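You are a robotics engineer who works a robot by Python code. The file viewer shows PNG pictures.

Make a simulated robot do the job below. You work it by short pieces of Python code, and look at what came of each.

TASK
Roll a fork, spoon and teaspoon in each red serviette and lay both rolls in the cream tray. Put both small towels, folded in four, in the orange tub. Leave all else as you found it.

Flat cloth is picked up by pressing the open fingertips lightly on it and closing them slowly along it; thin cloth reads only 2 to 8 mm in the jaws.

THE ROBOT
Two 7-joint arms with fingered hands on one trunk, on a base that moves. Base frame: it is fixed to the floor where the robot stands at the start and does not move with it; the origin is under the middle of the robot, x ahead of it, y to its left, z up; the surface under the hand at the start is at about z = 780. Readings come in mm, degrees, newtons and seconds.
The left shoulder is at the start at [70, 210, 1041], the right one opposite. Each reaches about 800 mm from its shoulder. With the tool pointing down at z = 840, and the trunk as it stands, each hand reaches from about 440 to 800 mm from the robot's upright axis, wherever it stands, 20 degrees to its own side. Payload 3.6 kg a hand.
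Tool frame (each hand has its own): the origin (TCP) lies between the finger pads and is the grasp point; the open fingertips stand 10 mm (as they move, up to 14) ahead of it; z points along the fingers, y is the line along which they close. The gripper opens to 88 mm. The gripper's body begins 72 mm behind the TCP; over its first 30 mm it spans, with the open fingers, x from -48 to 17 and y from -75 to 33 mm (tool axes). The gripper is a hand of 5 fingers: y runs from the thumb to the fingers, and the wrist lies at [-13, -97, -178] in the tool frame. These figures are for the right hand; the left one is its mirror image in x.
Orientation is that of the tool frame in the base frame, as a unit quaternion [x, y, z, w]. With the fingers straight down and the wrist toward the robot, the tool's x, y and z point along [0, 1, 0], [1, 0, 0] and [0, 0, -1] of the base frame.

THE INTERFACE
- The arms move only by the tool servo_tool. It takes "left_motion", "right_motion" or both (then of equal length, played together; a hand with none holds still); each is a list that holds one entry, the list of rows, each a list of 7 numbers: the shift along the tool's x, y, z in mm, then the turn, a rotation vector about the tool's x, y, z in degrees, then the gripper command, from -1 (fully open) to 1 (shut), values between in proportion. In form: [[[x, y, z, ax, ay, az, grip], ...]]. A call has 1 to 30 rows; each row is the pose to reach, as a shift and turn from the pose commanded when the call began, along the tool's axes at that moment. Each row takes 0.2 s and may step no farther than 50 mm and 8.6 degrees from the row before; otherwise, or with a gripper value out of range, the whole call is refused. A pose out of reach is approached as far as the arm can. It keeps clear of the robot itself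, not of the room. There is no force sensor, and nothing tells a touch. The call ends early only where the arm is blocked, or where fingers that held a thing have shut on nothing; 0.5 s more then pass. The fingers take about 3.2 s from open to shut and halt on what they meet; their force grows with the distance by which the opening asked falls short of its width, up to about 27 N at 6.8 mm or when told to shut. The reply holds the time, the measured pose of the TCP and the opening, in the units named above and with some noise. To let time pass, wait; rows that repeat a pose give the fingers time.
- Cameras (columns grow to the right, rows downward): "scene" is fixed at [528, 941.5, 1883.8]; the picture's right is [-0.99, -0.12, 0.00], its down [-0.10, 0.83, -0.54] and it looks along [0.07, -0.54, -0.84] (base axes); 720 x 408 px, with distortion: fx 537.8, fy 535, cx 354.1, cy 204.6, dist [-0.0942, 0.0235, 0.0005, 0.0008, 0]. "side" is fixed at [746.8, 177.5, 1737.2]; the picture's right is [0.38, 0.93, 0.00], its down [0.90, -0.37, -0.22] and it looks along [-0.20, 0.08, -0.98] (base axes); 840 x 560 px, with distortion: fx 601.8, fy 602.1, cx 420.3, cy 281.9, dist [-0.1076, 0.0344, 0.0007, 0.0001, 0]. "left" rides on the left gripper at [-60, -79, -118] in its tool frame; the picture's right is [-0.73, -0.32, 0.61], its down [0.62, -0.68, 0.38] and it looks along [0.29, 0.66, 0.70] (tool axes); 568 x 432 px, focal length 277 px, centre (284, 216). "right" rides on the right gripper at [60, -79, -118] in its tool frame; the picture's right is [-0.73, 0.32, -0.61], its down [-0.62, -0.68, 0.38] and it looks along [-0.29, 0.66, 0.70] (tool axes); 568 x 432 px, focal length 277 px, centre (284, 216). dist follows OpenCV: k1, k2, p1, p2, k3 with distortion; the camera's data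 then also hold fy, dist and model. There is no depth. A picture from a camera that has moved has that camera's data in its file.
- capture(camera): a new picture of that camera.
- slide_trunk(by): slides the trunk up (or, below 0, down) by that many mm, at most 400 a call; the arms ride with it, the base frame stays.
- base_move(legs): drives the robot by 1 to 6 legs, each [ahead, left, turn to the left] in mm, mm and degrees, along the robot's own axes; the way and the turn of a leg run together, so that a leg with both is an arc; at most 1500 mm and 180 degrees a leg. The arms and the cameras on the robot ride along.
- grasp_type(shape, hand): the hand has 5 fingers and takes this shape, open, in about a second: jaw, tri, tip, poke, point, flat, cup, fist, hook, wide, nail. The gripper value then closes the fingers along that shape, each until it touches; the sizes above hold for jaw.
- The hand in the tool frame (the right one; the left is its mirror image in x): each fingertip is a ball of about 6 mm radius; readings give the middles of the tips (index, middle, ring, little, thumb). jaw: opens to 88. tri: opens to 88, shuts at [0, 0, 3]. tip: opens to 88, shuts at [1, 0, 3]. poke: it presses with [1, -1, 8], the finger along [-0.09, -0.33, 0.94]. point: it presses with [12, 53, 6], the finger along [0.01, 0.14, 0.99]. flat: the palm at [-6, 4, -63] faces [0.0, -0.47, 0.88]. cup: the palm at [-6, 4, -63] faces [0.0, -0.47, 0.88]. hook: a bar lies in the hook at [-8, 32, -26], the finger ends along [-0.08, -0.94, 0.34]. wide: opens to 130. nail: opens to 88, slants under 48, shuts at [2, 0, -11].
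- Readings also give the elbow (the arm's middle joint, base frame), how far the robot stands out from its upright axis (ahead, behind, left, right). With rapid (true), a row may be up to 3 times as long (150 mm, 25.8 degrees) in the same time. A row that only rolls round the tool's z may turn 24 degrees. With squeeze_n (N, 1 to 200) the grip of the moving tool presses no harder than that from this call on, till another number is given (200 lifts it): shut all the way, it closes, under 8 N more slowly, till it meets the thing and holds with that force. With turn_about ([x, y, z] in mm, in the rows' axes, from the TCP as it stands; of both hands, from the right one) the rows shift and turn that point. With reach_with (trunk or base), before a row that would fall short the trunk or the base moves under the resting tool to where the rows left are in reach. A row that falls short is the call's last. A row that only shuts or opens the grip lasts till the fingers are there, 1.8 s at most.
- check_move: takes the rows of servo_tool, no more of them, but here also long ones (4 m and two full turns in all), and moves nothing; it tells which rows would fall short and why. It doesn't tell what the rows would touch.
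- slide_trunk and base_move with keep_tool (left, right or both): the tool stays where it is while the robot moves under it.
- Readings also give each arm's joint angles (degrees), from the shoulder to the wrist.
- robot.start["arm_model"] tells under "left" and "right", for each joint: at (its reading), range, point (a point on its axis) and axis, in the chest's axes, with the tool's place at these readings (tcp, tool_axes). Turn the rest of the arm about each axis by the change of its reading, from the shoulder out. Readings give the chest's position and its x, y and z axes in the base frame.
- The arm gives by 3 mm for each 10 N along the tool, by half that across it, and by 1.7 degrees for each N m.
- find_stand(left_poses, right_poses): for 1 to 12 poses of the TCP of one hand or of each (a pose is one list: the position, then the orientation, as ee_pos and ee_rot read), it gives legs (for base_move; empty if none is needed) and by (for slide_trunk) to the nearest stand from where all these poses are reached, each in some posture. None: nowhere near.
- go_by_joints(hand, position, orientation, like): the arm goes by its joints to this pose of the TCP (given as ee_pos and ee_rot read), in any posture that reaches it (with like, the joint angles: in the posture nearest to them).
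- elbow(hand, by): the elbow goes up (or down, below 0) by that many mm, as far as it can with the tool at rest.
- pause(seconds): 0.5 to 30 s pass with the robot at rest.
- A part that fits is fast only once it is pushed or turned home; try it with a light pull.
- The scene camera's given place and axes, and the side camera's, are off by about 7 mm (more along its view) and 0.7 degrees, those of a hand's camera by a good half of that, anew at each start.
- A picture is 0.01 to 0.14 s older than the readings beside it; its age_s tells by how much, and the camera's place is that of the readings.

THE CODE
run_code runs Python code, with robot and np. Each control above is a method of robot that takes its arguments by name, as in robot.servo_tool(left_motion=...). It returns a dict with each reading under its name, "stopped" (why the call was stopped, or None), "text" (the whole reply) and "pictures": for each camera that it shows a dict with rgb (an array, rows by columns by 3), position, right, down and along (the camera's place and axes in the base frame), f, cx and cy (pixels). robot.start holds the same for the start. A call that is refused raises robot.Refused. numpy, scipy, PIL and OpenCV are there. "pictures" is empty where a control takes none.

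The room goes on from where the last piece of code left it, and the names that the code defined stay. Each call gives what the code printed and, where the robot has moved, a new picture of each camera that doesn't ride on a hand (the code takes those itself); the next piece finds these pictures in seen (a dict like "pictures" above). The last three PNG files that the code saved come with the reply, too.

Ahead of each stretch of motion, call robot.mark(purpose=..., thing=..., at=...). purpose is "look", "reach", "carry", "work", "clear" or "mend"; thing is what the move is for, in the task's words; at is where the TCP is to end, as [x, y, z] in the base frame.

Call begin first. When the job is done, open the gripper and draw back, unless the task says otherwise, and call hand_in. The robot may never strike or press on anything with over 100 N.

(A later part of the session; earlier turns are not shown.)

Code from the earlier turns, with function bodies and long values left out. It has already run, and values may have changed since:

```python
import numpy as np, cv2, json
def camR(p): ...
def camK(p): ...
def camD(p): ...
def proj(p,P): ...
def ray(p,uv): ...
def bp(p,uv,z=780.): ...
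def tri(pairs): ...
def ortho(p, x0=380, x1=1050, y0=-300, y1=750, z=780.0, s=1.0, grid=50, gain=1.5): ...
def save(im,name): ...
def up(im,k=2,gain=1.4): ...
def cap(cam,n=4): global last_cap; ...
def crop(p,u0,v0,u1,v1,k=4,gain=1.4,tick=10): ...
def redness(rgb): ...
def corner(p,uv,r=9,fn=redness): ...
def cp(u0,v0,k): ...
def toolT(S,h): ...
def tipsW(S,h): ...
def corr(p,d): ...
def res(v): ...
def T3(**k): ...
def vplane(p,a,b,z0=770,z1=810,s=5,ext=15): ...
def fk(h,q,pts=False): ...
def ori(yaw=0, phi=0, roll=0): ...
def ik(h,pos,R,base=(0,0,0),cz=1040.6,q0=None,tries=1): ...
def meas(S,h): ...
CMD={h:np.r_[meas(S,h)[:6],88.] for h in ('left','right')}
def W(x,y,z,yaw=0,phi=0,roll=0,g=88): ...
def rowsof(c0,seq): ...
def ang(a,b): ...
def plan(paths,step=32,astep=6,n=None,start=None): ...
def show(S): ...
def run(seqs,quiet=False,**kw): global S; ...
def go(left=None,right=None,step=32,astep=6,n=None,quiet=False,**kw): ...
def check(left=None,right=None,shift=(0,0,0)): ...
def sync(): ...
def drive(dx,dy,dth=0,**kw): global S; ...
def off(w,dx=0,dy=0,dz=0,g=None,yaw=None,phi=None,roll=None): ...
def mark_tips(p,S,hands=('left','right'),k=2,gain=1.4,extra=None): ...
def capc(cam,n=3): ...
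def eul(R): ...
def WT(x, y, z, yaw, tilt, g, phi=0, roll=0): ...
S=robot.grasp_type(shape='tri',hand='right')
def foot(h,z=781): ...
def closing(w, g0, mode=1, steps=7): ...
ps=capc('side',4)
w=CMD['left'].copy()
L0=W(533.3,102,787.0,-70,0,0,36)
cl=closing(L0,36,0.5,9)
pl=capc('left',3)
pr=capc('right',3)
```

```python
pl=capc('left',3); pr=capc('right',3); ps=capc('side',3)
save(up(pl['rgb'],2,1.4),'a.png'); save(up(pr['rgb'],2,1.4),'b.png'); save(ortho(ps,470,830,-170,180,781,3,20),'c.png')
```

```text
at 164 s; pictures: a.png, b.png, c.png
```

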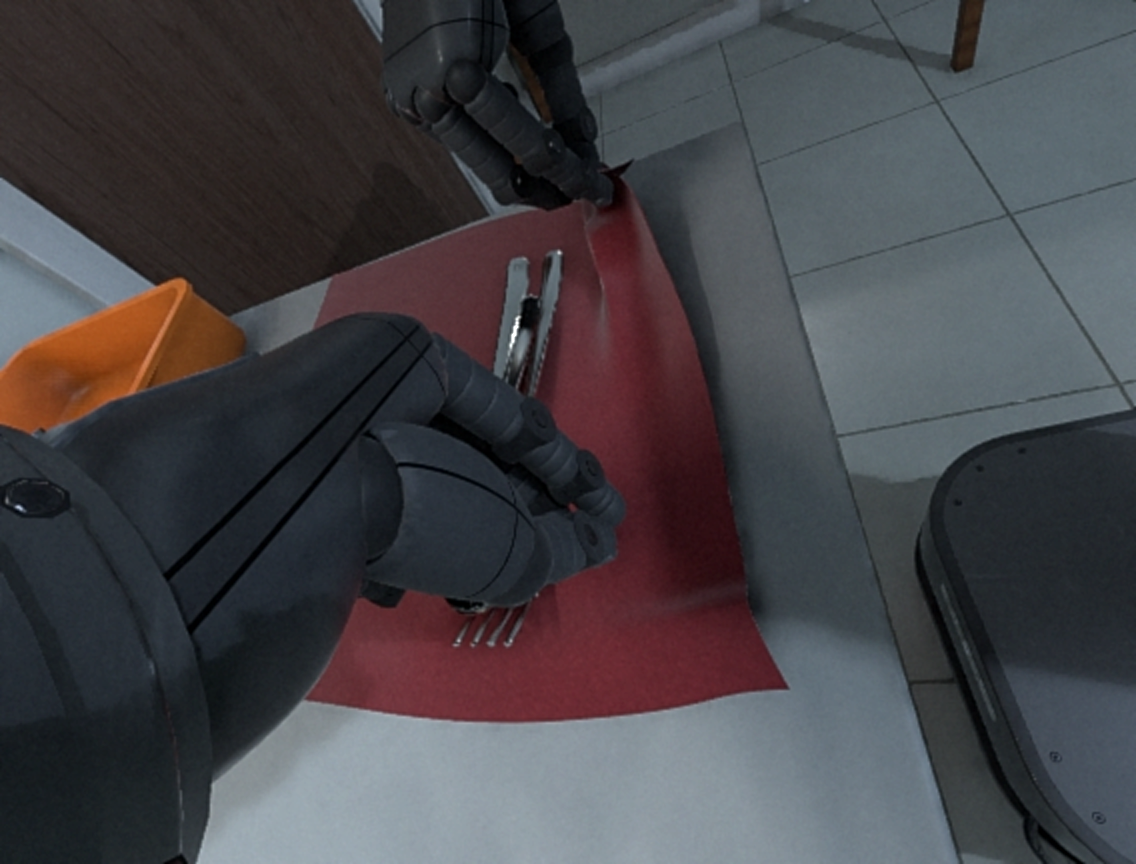

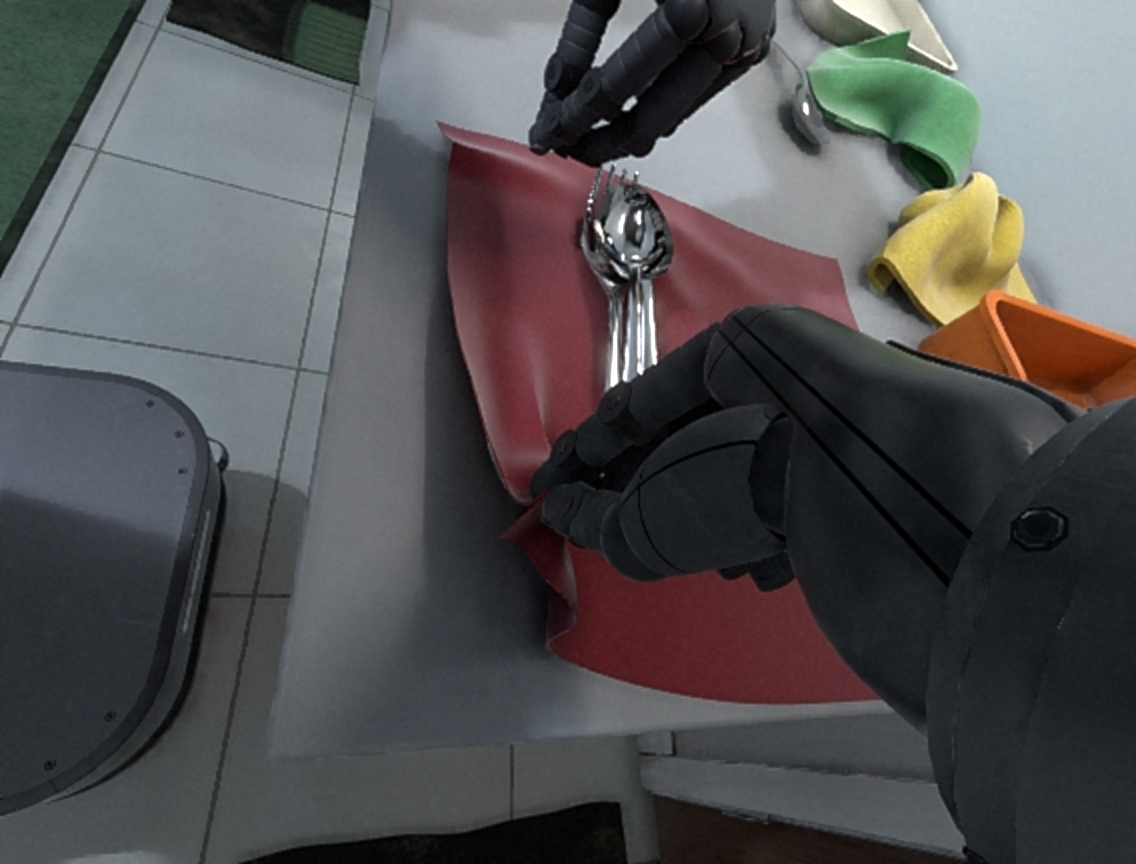

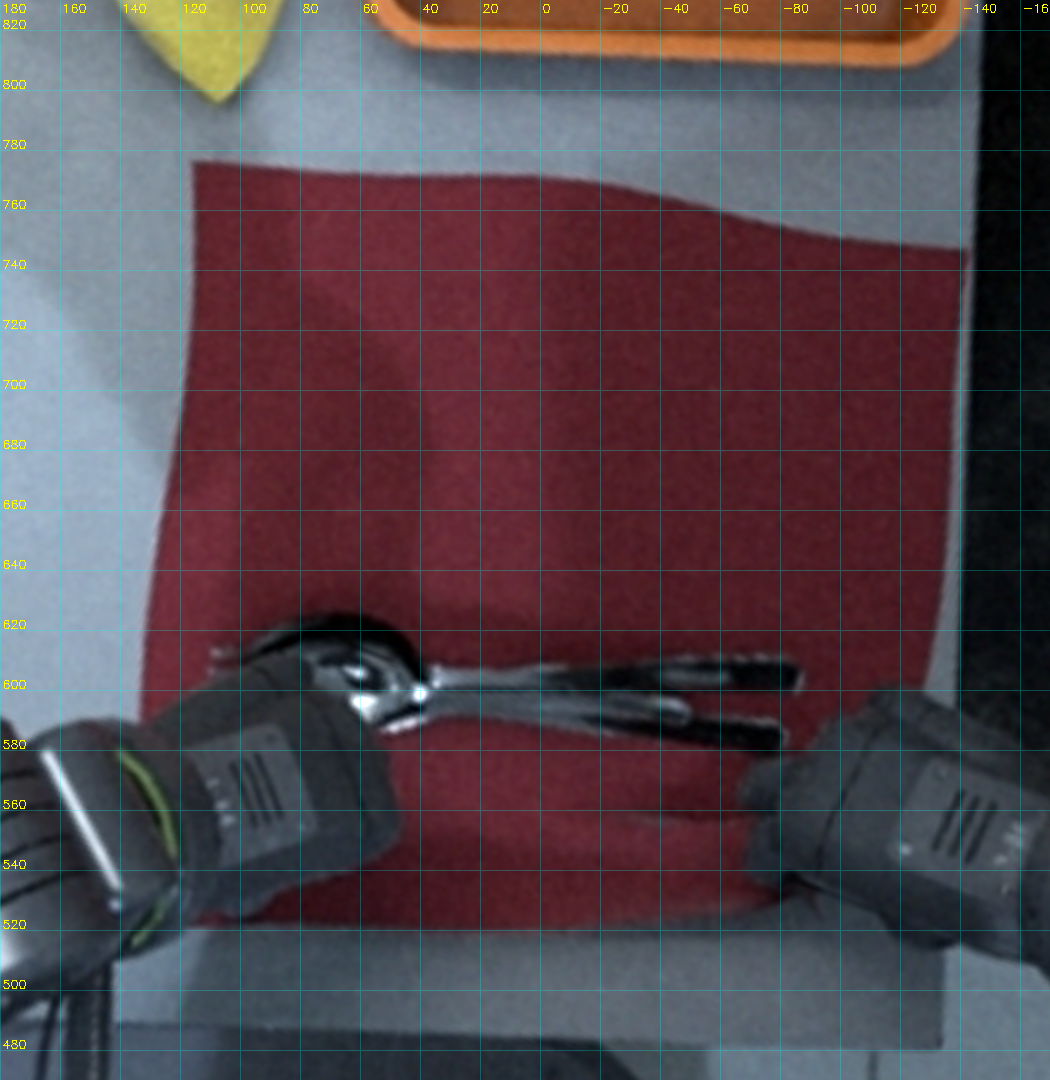

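```python
def redmask(p,thr=1.35):
    a=p['rgb'].astype(float)+3
    return a[...,0]/((a[...,1]+a[...,2])/2)
def samp(img,uv):
    uv=np.asarray(uv,np.float32).reshape(1,-1,2); return cv2.remap(img.astype(np.float32),uv[...,0],uv[...,1],cv2.INTER_LINEAR,borderValue=0)[0]
# visual hull slices of the red cloth in x-z planes
ims=[]
for y in (120,90,60,30,0,-30):
    xs=np.arange(500,600,0.25); zs=np.arange(825,775,-0.25); X,Z=np.meshgrid(xs,zs)
    P=np.c_[X.ravel(),np.full(X.size,y),Z.ravel()]
    ch=[]
    for p in (pl,pr,ps):
        uv=proj(p,P).astype(np.float32); m=cv2.remap(redmask(p).astype(np.float32),uv[:,0].reshape(X.shape),uv[:,1].reshape(X.shape),cv2.INTER_LINEAR)
        ch.append((m>1.25)*200)
    im=np.ascontiguousarray(np.dstack(ch).astype(np.uint8))
    for x in range(500,600,10): cv2.line(im,((x-500)*4,0),((x-500)*4,200),(90,90,90),1)
    for z in range(780,825,10): cv2.line(im,(0,(825-z)*4),(400,(825-z)*4),(90,90,90),1)
    cv2.putText(im,'y=%d'%y,(300,20),0,.6,(255,0,255),2); ims.append(im)
save(np.vstack([np.hstack(ims[:3]),np.hstack(ims[3:])]),'a.png')
print(tri([(pl,(394.5,344)),(pr,(219,61.5))]),tri([(pl,(374,300)),(pr,(226,72))]))
```

```text
(array([514.96287949, 129.16579788, 780.53658673]), [np.float64(1.0349518576779326), np.float64(1.0349518576778862)]) (array([520.17205239, 106.31653664, 788.47429147]), [np.float64(0.9237776311736604), np.float64(0.923777631173819)])
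at 164 s; pictures: a.png
```

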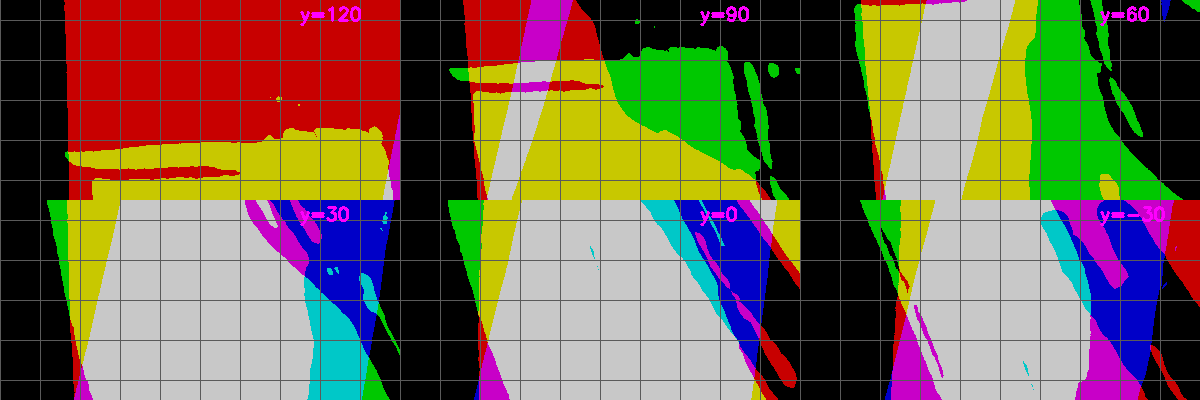

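```python
print(CMD)
for cz in (1040,1140):
  for yaw in (-10,-30,-45):
    print(cz,yaw,[ik('left',(x,50,z),ori(yaw,ph,0),(129,47,0),cz,q0=[106,50,-122,131,62,-33,34]) for x,z,ph in ((520,792,0),(535,800,-15))])
```

```text
{'left': array([557.2       ,  92.3       , 822.3       , -69.48472988,   3.49946375, -14.08370394,   0.        ]), 'right': array([547.9       , -78.5       , 818.7       ,  59.0026782 ,   6.4897596 ,  13.00127264,   0.        ])}
1040 -10 [(array([ 112.,   14., -125.,  132.,   49.,  -68.,  121.]), np.float64(0.0)), (array([ 117.,    5., -134.,  136.,   33.,  -76.,  140.]), np.float64(0.0))]
1040 -30 [(array([ 102.,   27., -118.,  133.,   42.,  -62.,   93.]), np.float64(0.0)), (array([  90.,   34., -112.,  137.,   19.,  -70.,   93.]), np.float64(0.0))]
1040 -45 [(array([  91.,   35., -107.,  131.,   46.,  -57.,   66.]), np.float64(0.0)), (array([  81.,   43., -103.,  135.,   24.,  -53.,   70.]), np.float64(0.0))]
1140 -10 [(array([  92.,   14., -128.,  123.,   31.,  -73.,  121.]), np.float64(0.0)), (array([ -3.,   7., -42., 125., -24., -74.,  31.]), np.float64(0.0))]
1140 -30 [(array([  80.,   28., -116.,  124.,   25.,  -64.,   88.]), np.float64(0.0)), (array([ 45.,  37., -86., 127.,   1., -66.,  67.]), np.float64(0.0))]
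1140 -45 [(array([  79.,   32., -114.,  123.,   28.,  -52.,   70.]), np.float64(0.0)), (array([  66.,   41., -105.,  125.,    6.,  -47.,   72.]), np.float64(0.0))]
at 164 s; pictures: none, as the robot has not moved
```

```python
robot.mark(purpose='mend',thing='red serviette',at=[520,65,830])
go(left=[W(540,82,830,-52,0,-5,22),W(520,66,830,-32,0,0,45)],right=[WT(568,-78,828,60,25,0,-1),WT(594,-78,826,60,36,0,-1)],step=12,astep=6)
print(S['right_fingertips'])
pl=capc('left',3); pr=capc('right',3); ps=capc('side',3)
save(up(pl['rgb'],2,1.4),'a.png'); save(up(pr['rgb'],2,1.4),'b.png'); save(ortho(ps,470,830,-170,180,781,3,20),'c.png')
```

```text
left: [519.8, 65.9, 830.4, -31.7, -0.1, -0.2, 43.5] err [-0.2, -0.1, 0.4, 0.3, -0.1, -0.2] j [108, 34, -115, 137, 49, -61, 87]
 right: [593.8, -78.3, 826.2, 54.5, 18.8, 30.6, 0.0] err [-0.2, -0.3, 0.2, 0.0, -0.1, -0.0] j [98, 42, -111, 89, 133, -64, -17]
 t 166.6 base [129.2, 47.0, 0.0] chest z 1041.2 stopped: None
[[9.5, 8.4, 4.3], [-7.4, 2.6, 1.9], [-20.6, -3.6, -54.7], [-30.7, -4.2, -58.9], [3.6, 1.7, 0.0]]
at 167 s; pictures: scene, side, a.png, b.png, c.png
```

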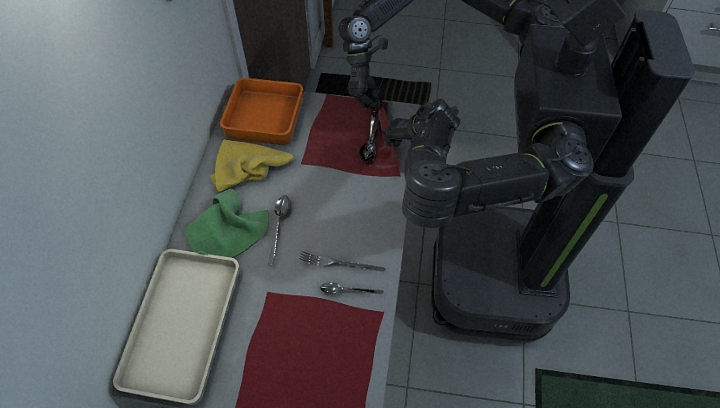

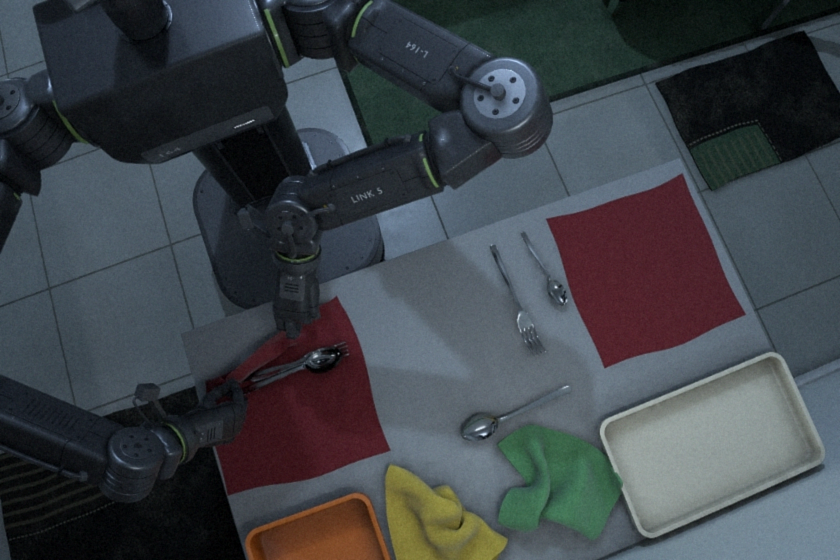

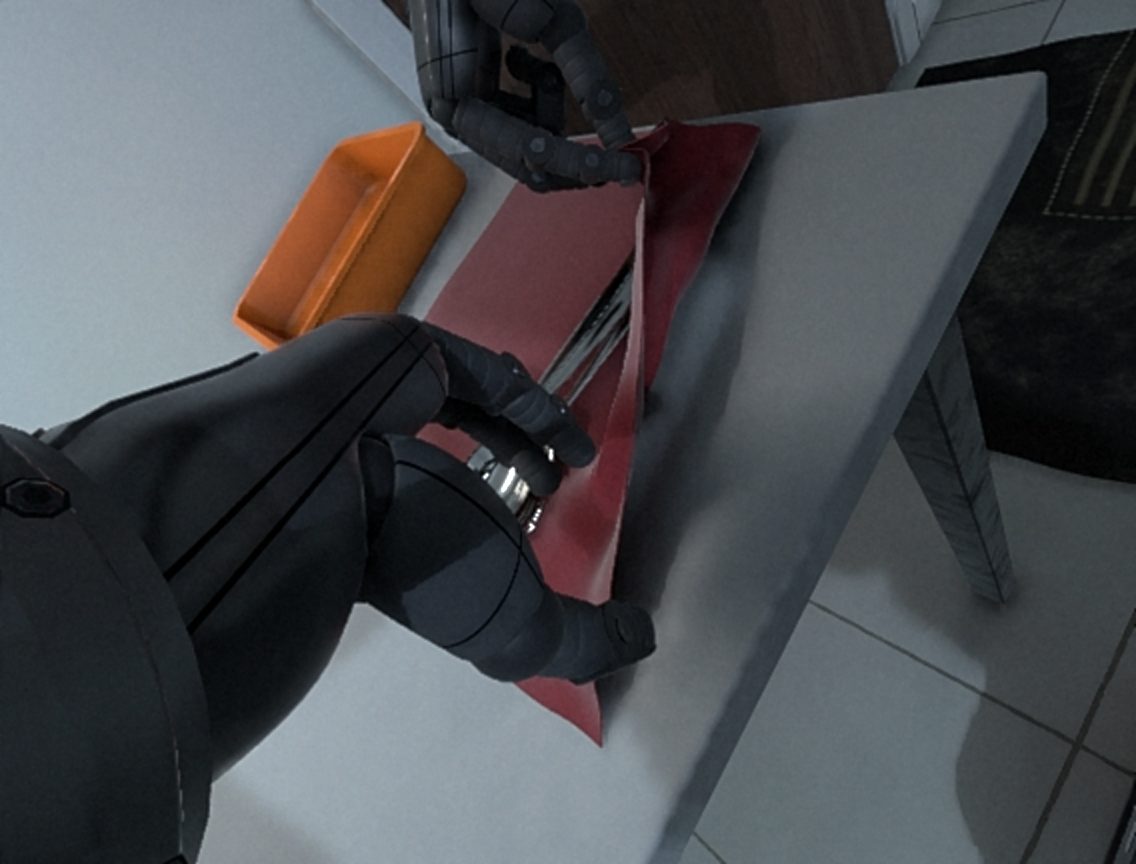

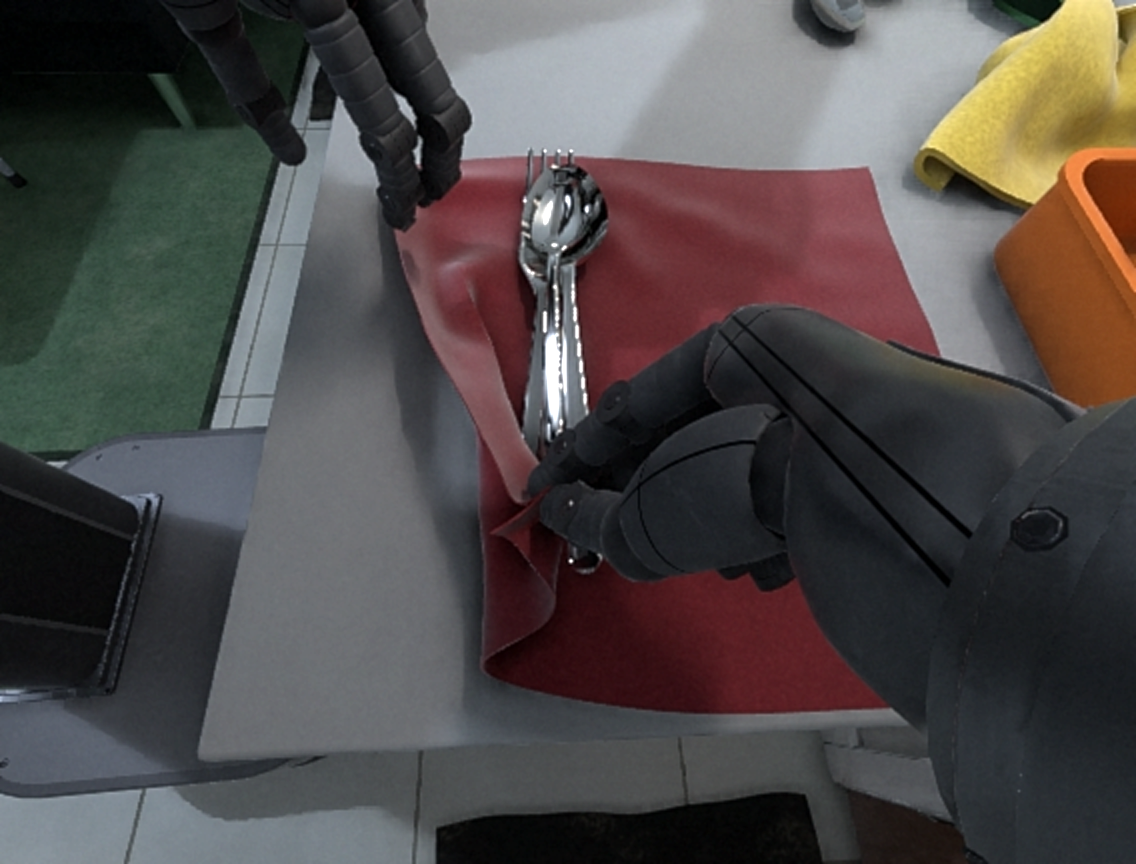

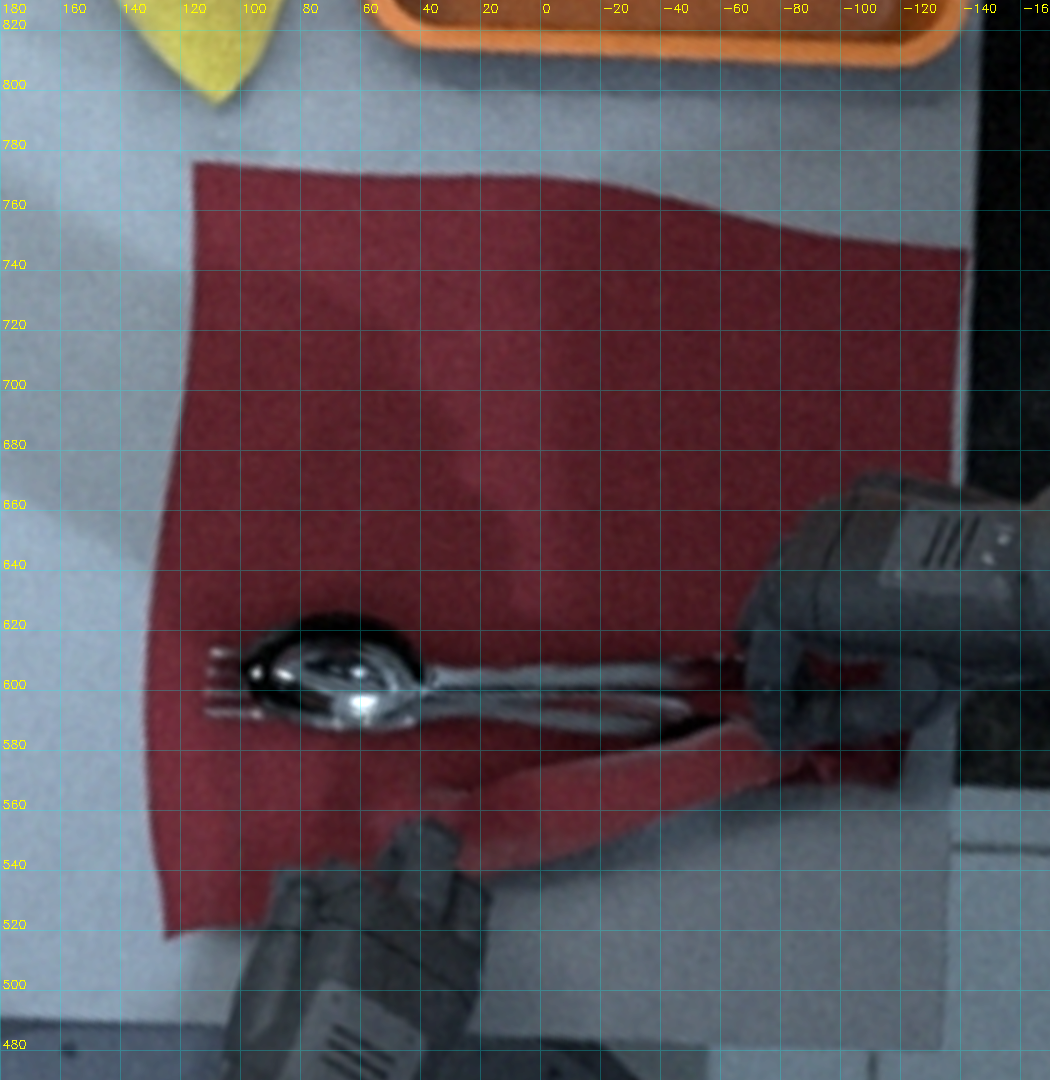

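```python
def curve3(pa,ca,pb,cb,zs=np.arange(776,840,0.25)):
    # for each point of polyline ca in picture a: height at which it meets polyline cb in picture b
    cb=np.array(cb,float); t=np.r_[0,np.cumsum(np.linalg.norm(np.diff(cb,axis=0),axis=1))]; tt=np.linspace(0,t[-1],600)
    cb=np.c_[np.interp(tt,t,cb[:,0]),np.interp(tt,t,cb[:,1])]
    for uv in ca:
        P=np.array([bp(pa,uv,z)[0] for z in zs]); q=proj(pb,P)
        d=np.linalg.norm(q[:,None]-cb[None],axis=2).min(1); i=d.argmin(); ok=zs[d<d[i]+1]
        print(uv,np.round(P[i],1),round(d[i],1),ok.min(),ok.max())
save(crop(pl,250,60,400,390,3,1.8),'a.png'); save(crop(pr,170,70,320,290,4,1.4),'b.png'); save(crop(ps,220,285,360,400,7,2),'c.png')
```

```text
at 167 s; pictures: a.png, b.png, c.png
```

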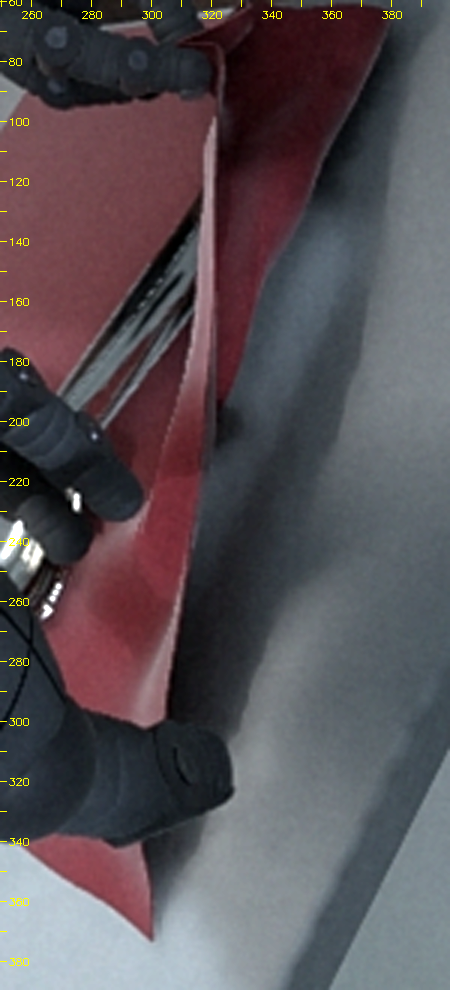

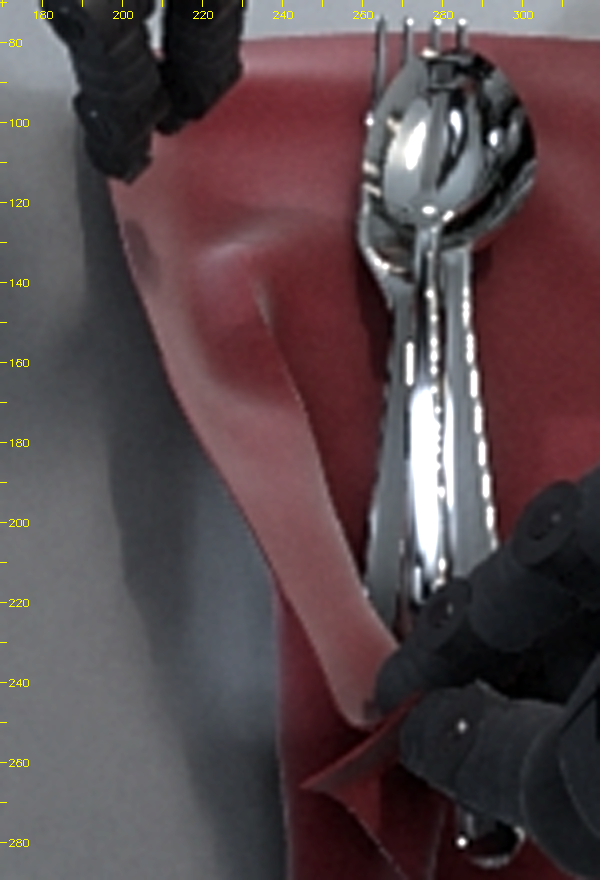

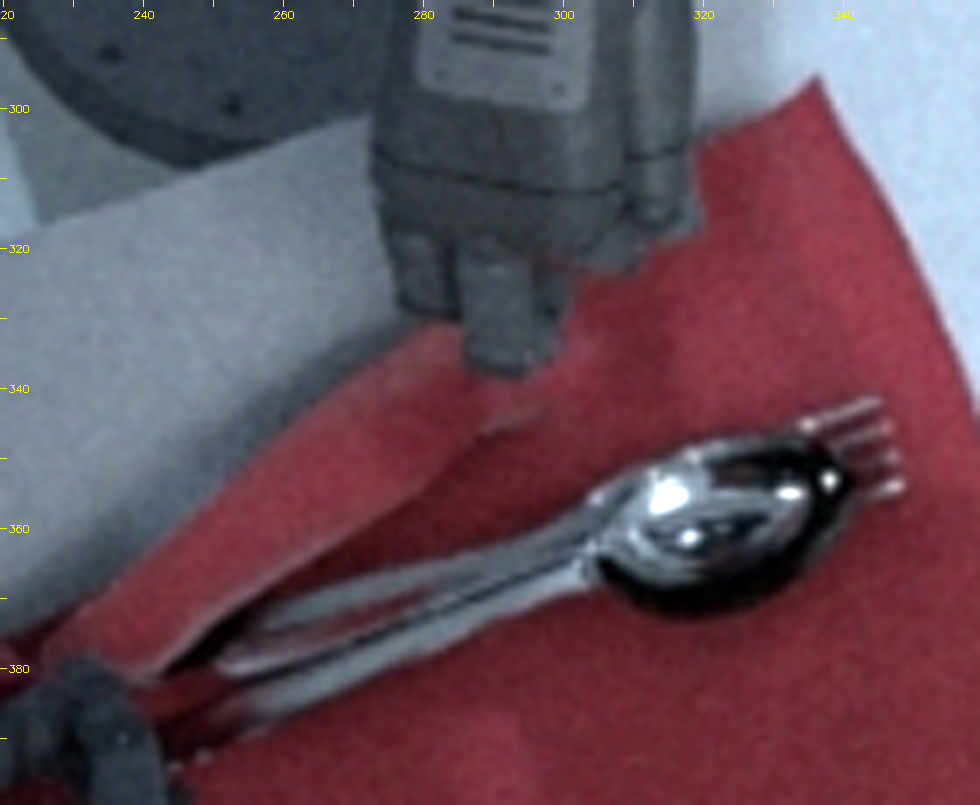

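```python
cL=[(324,80),(323,110),(322,150),(321,190),(317,220),(312,250),(307,280),(304,300),(297,340),(300,372)]
cR=[(197,115),(201,135),(212,168),(225,190),(238,213),(250,240),(258,250)]
cS=[(226,376),(240,365),(250,355),(262,344),(272,337),(281,331)]
curve3(pr,cR,pl,cL); print(); curve3(ps,cS,pr,cR); print(); curve3(ps,cS,pl,cL)
print(tri([(pl,(300,372)),(ps,(336.5,295.5))]))
```

```text
(197, 115) [531.2  64.2 798.5] 0.2 797.0 800.0
(201, 135) [537.3  35.9 804.5] 0.2 803.25 806.0
(212, 168) [549.2  -4.1 814.2] 0.1 812.5 816.25
(225, 190) [558.9 -24.5 816.8] 0.0 815.0 818.5
(238, 213) [567.8 -43.9 819.5] 0.1 817.75 821.5
(250, 240) [575.3 -65.2 825.5] 0.1 823.75 827.5
(258, 250) [579.6 -71.  823.5] 0.3 821.75 824.25

(226, 376) [581.3 -72.4 826.2] 2.8 823.75 828.5
(240, 365) [570.8 -50.4 812. ] 0.1 810.25 814.0
(250, 355) [562.3 -30.5 813.2] 0.1 811.5 815.0
(262, 344) [552.1  -8.4 808.5] 0.1 806.5 810.25
(272, 337) [545.5   8.1 798.5] 0.1 796.25 801.5
(281, 331) [540.9  23.8 793.8] 0.1 790.5 797.0

(226, 376) [580.6 -73.4 822.8] 2.1 821.0 824.75
(240, 365) [571.9 -49.  817.8] 0.2 816.75 818.75
(250, 355) [562.8 -29.9 815.8] 0.2 814.75 816.75
(262, 344) [552.9  -7.7 812. ] 0.2 811.0 813.0
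(272, 337) [547.2   9.5 806.2] 0.1 805.25 807.0
(281, 331) [542.9  25.3 803. ] 0.2 802.0 803.75
(array([516.53763184, 125.26053754, 777.8163463 ]), [np.float64(0.2477237906967362), np.float64(0.24772379069679032)])
at 167 s; pictures: none, as the robot has not moved
```

```python
def TH(x,y,z,yaw,phi,g,roll=0):
    R=ori(yaw,phi,roll); p=np.array([x,y,z])-R@np.array([0,-(g/2+6.3),2.5]); return W(*p,yaw,phi,roll,g)
pth=[TH(505,64,806,-22,-9,44),TH(517,60,788.5,-15,-14,42),TH(544,62,789,-15,-14,17)]
print(np.round(pth,1)); check(left=pth+[TH(545,100,793,-15,-10,12),TH(556,100,816,-15,10,0),TH(590,100,826,-15,30,0),TH(615,100,815,-15,38,0)])
robot.mark(purpose='reach',thing='red serviette',at=[552,98,795])
go(left=pth,step=9,astep=5,n=[None,3,6])
pl=capc('left',3); pr=capc('right',3)
print(np.round(tipsW(S,'left')[[0,1,4]],1))
save(up(pl['rgb'],2,1.5),'a.png'); save(crop(pr,130,40,330,240,5,1.4),'b.png')
```

```text
[[530.6  53.7 812.9 -22.   -9.    0.   44. ]
 [542.   53.3 797.5 -15.  -14.    0.   42. ]
 [557.3  58.4 795.  -15.  -14.    0.   17. ]]
every row is in reach
left fingertips at the last pose, as now bent (base frame): [[639.0, 85.0, 792.0], [643.0, 100.0, 793.0], [650.0, 112.0, 854.0], [655.0, 120.0, 858.0], [597.0, 105.0, 828.0]]
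 left: [557.7, 58.1, 795.3, -15.1, -14.0, -0.0, 16.3] err [0.4, -0.3, 0.3, -0.1, -0.0, -0.0] j [102, 24, -123, 134, 25, -77, 114]
 right: [594.2, -78.2, 826.1, 54.5, 18.8, 30.6, 0.0] err [0.2, -0.2, 0.1, 0.0, -0.1, -0.0] j [100, 41, -113, 89, 134, -63, -18]
 t 169.6 base [129.2, 47.0, 0.0] chest z 1041.2 stopped: None
[[565.2  49.1 796.7]
 [569.7  62.6 797. ]
 [554.3  58.3 796.1]]
at 170 s; pictures: scene, side, a.png, b.png
```

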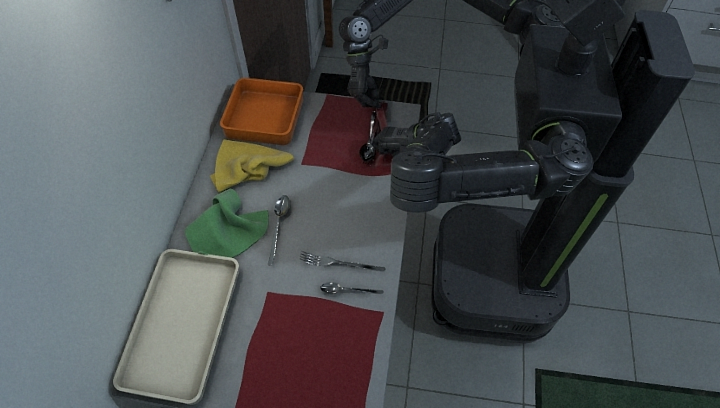

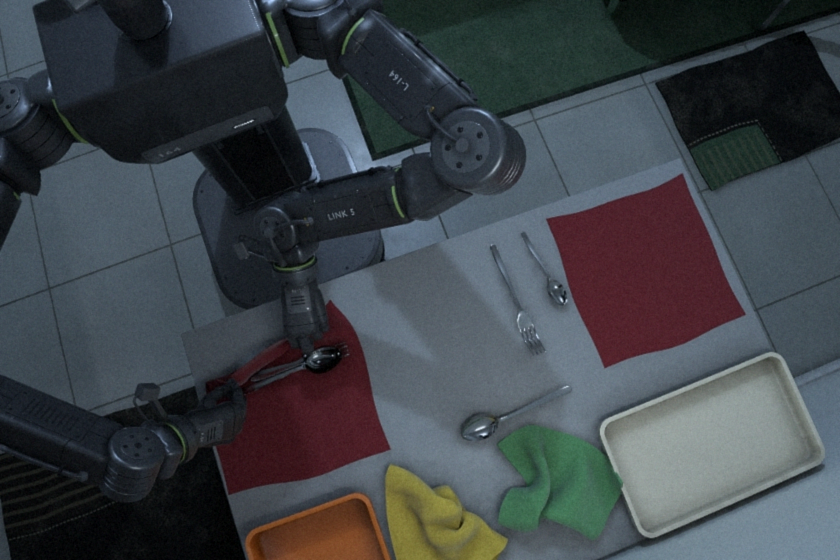

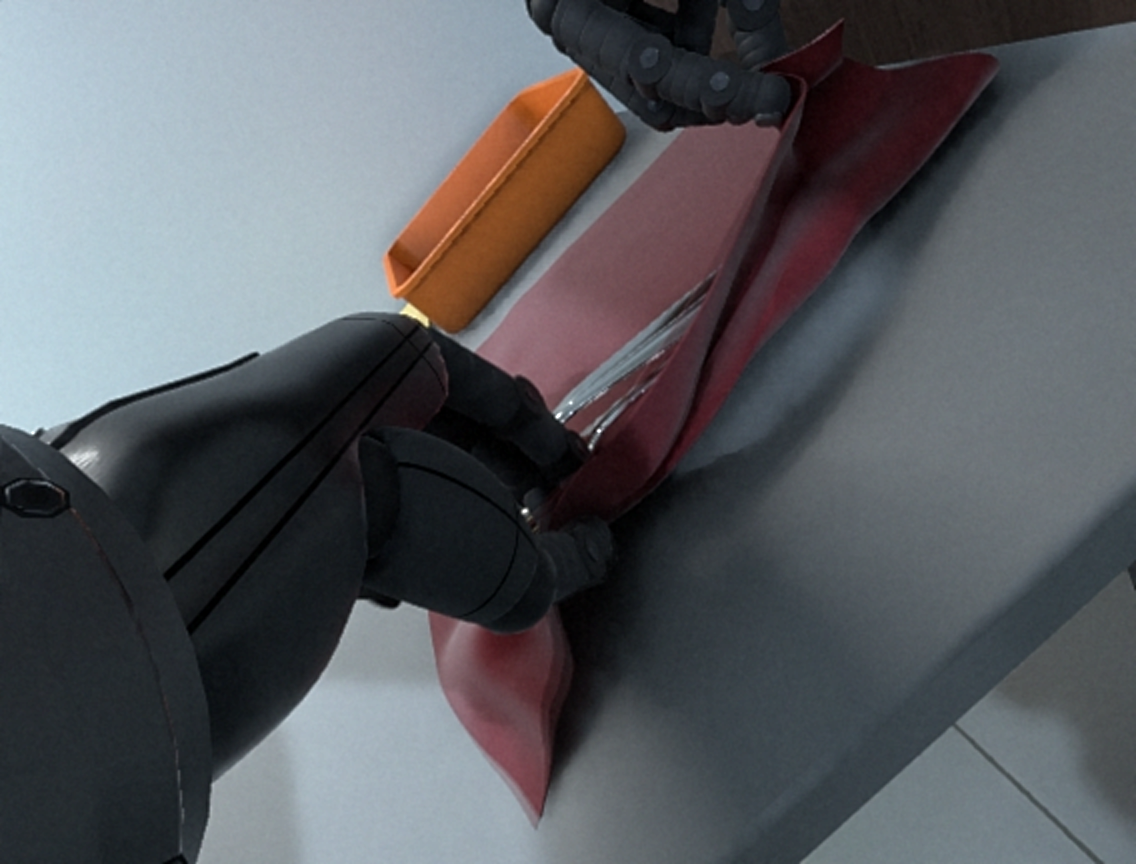

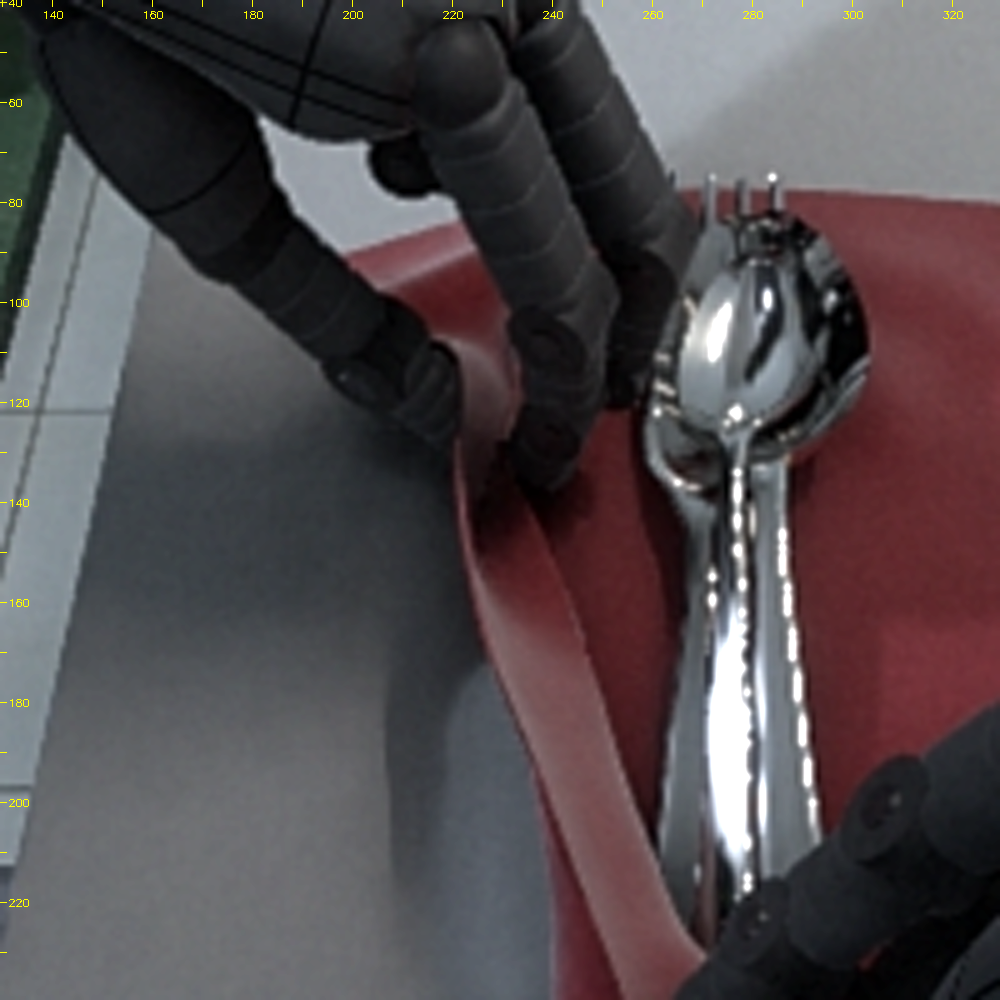

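```python
print(S['left_fingertips'],S['left_grip_width'])
ps=capc('side',3); pc=capc('scene',3)
save(mark_tips(pr,S,('left',),2,1.4)[40:500,240:720].repeat(2,0).repeat(2,1),'a.png')
save(crop(ps,250,270,380,400,7,2),'b.png'); save(crop(pc,340,90,430,190,9,2),'c.png')
```

```text
[[-6.7, 9.6, 1.0], [7.5, 10.5, 0.9], [21.0, -6.3, -48.9], [30.8, -7.2, -54.2], [-0.7, -3.0, -1.6]] 16.3
at 170 s; pictures: a.png, b.png, c.png
```

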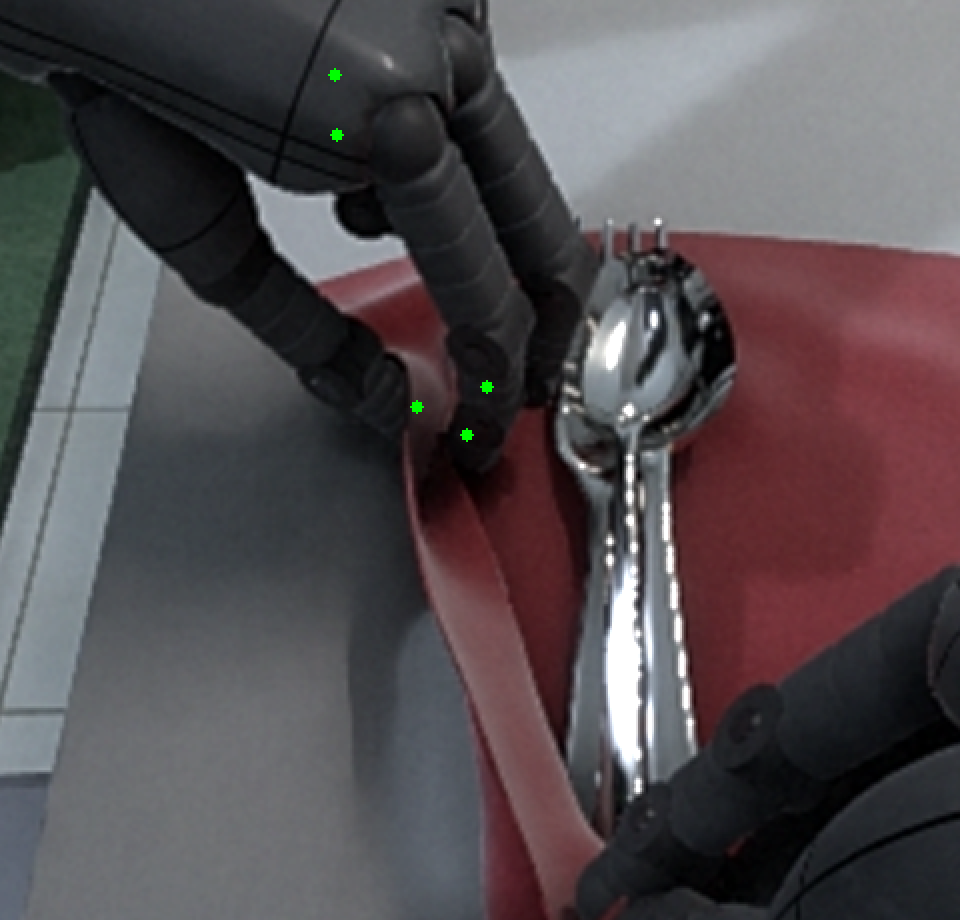

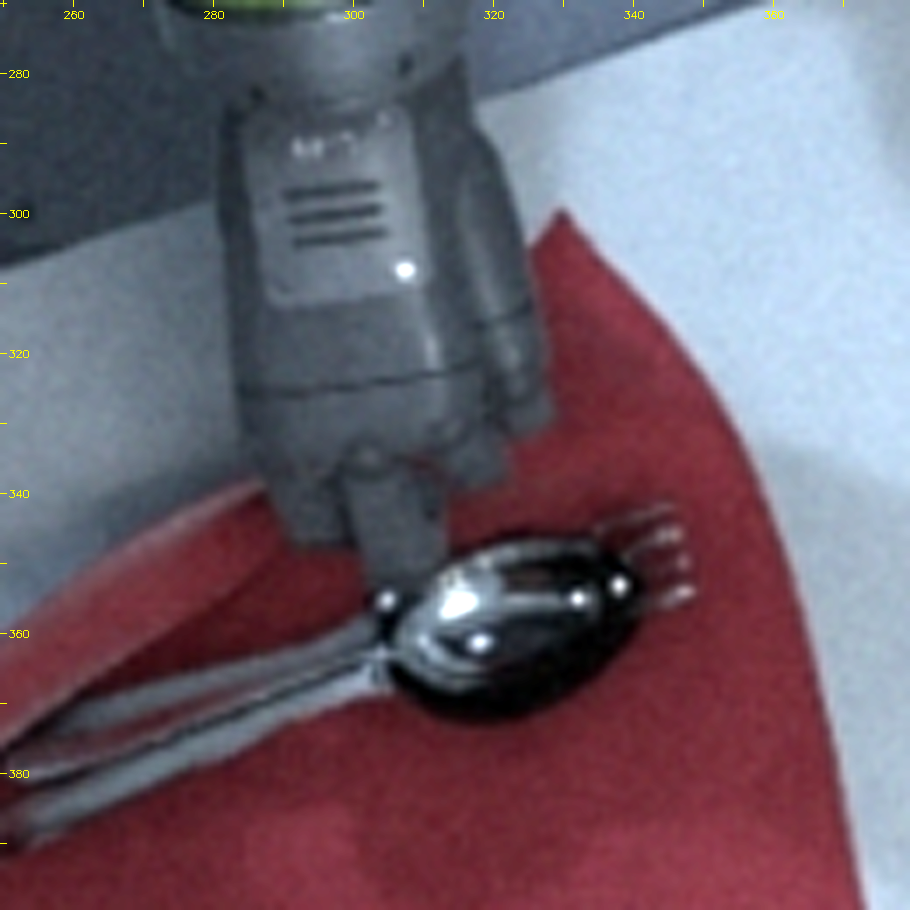

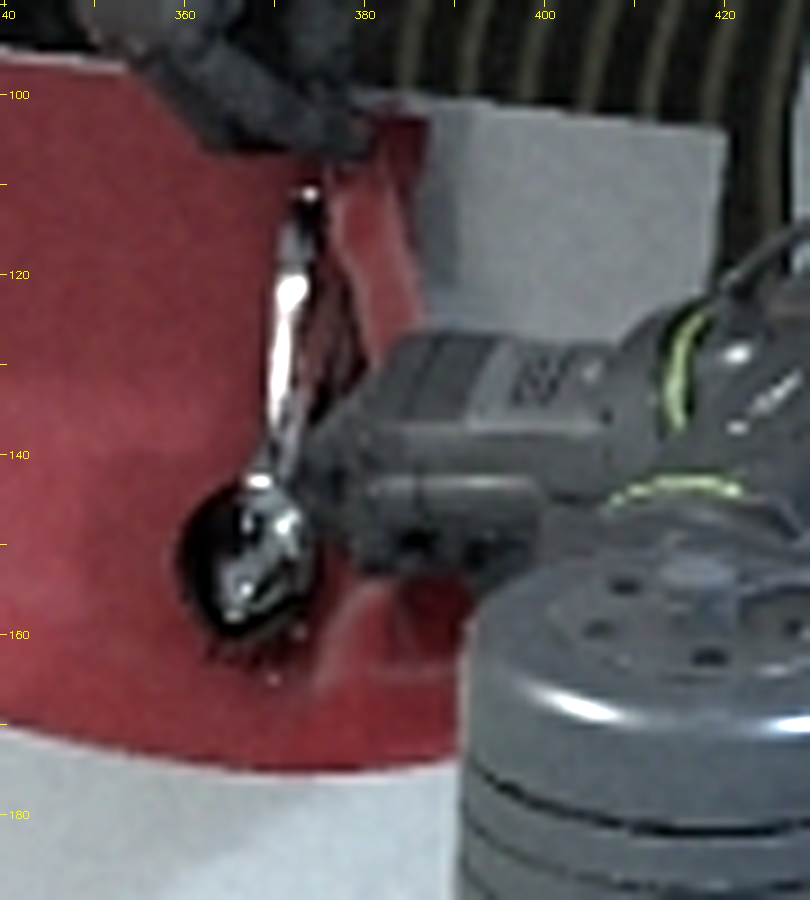

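```python
go(left=[TH(552,62,797,-15,-14,21),TH(552,80,798,-15,-12,21),TH(553,99,798,-15,-10,21)],step=8,astep=5,n=[2,3,3])
print(S['left_fingertips'],np.round(tipsW(S,'left')[[0,1,4]],1))
pl=capc('left',3); pr=capc('right',3)
save(up(pl['rgb'],2,1.5),'a.png'); save(crop(pr,130,20,330,220,5,1.4),'b.png')
```

```text
left: [568.7, 94.9, 803.4, -15.2, -10.3, -0.1, 21.6] err [0.1, 0.1, 0.0, -0.2, -0.3, -0.1] j [106, 33, -124, 135, 29, -69, 108]
 right: [594.2, -78.0, 826.1, 54.5, 18.8, 30.6, 0.0] err [0.2, 0.0, 0.1, 0.0, -0.1, -0.0] j [100, 41, -113, 89, 134, -63, -18]
 t 172.2 base [129.2, 47.0, 0.0] chest z 1042.1 stopped: None
[[-7.8, 15.6, 3.7], [7.2, 17.7, 2.9], [21.1, -6.4, -47.4], [31.4, -5.3, -52.6], [0.3, -16.3, 2.4]] [[582.1  83.2 802.6]
 [587.9  97.2 803.7]
 [553.7  99.3 798.1]]
at 172 s; pictures: scene, side, a.png, b.png
```

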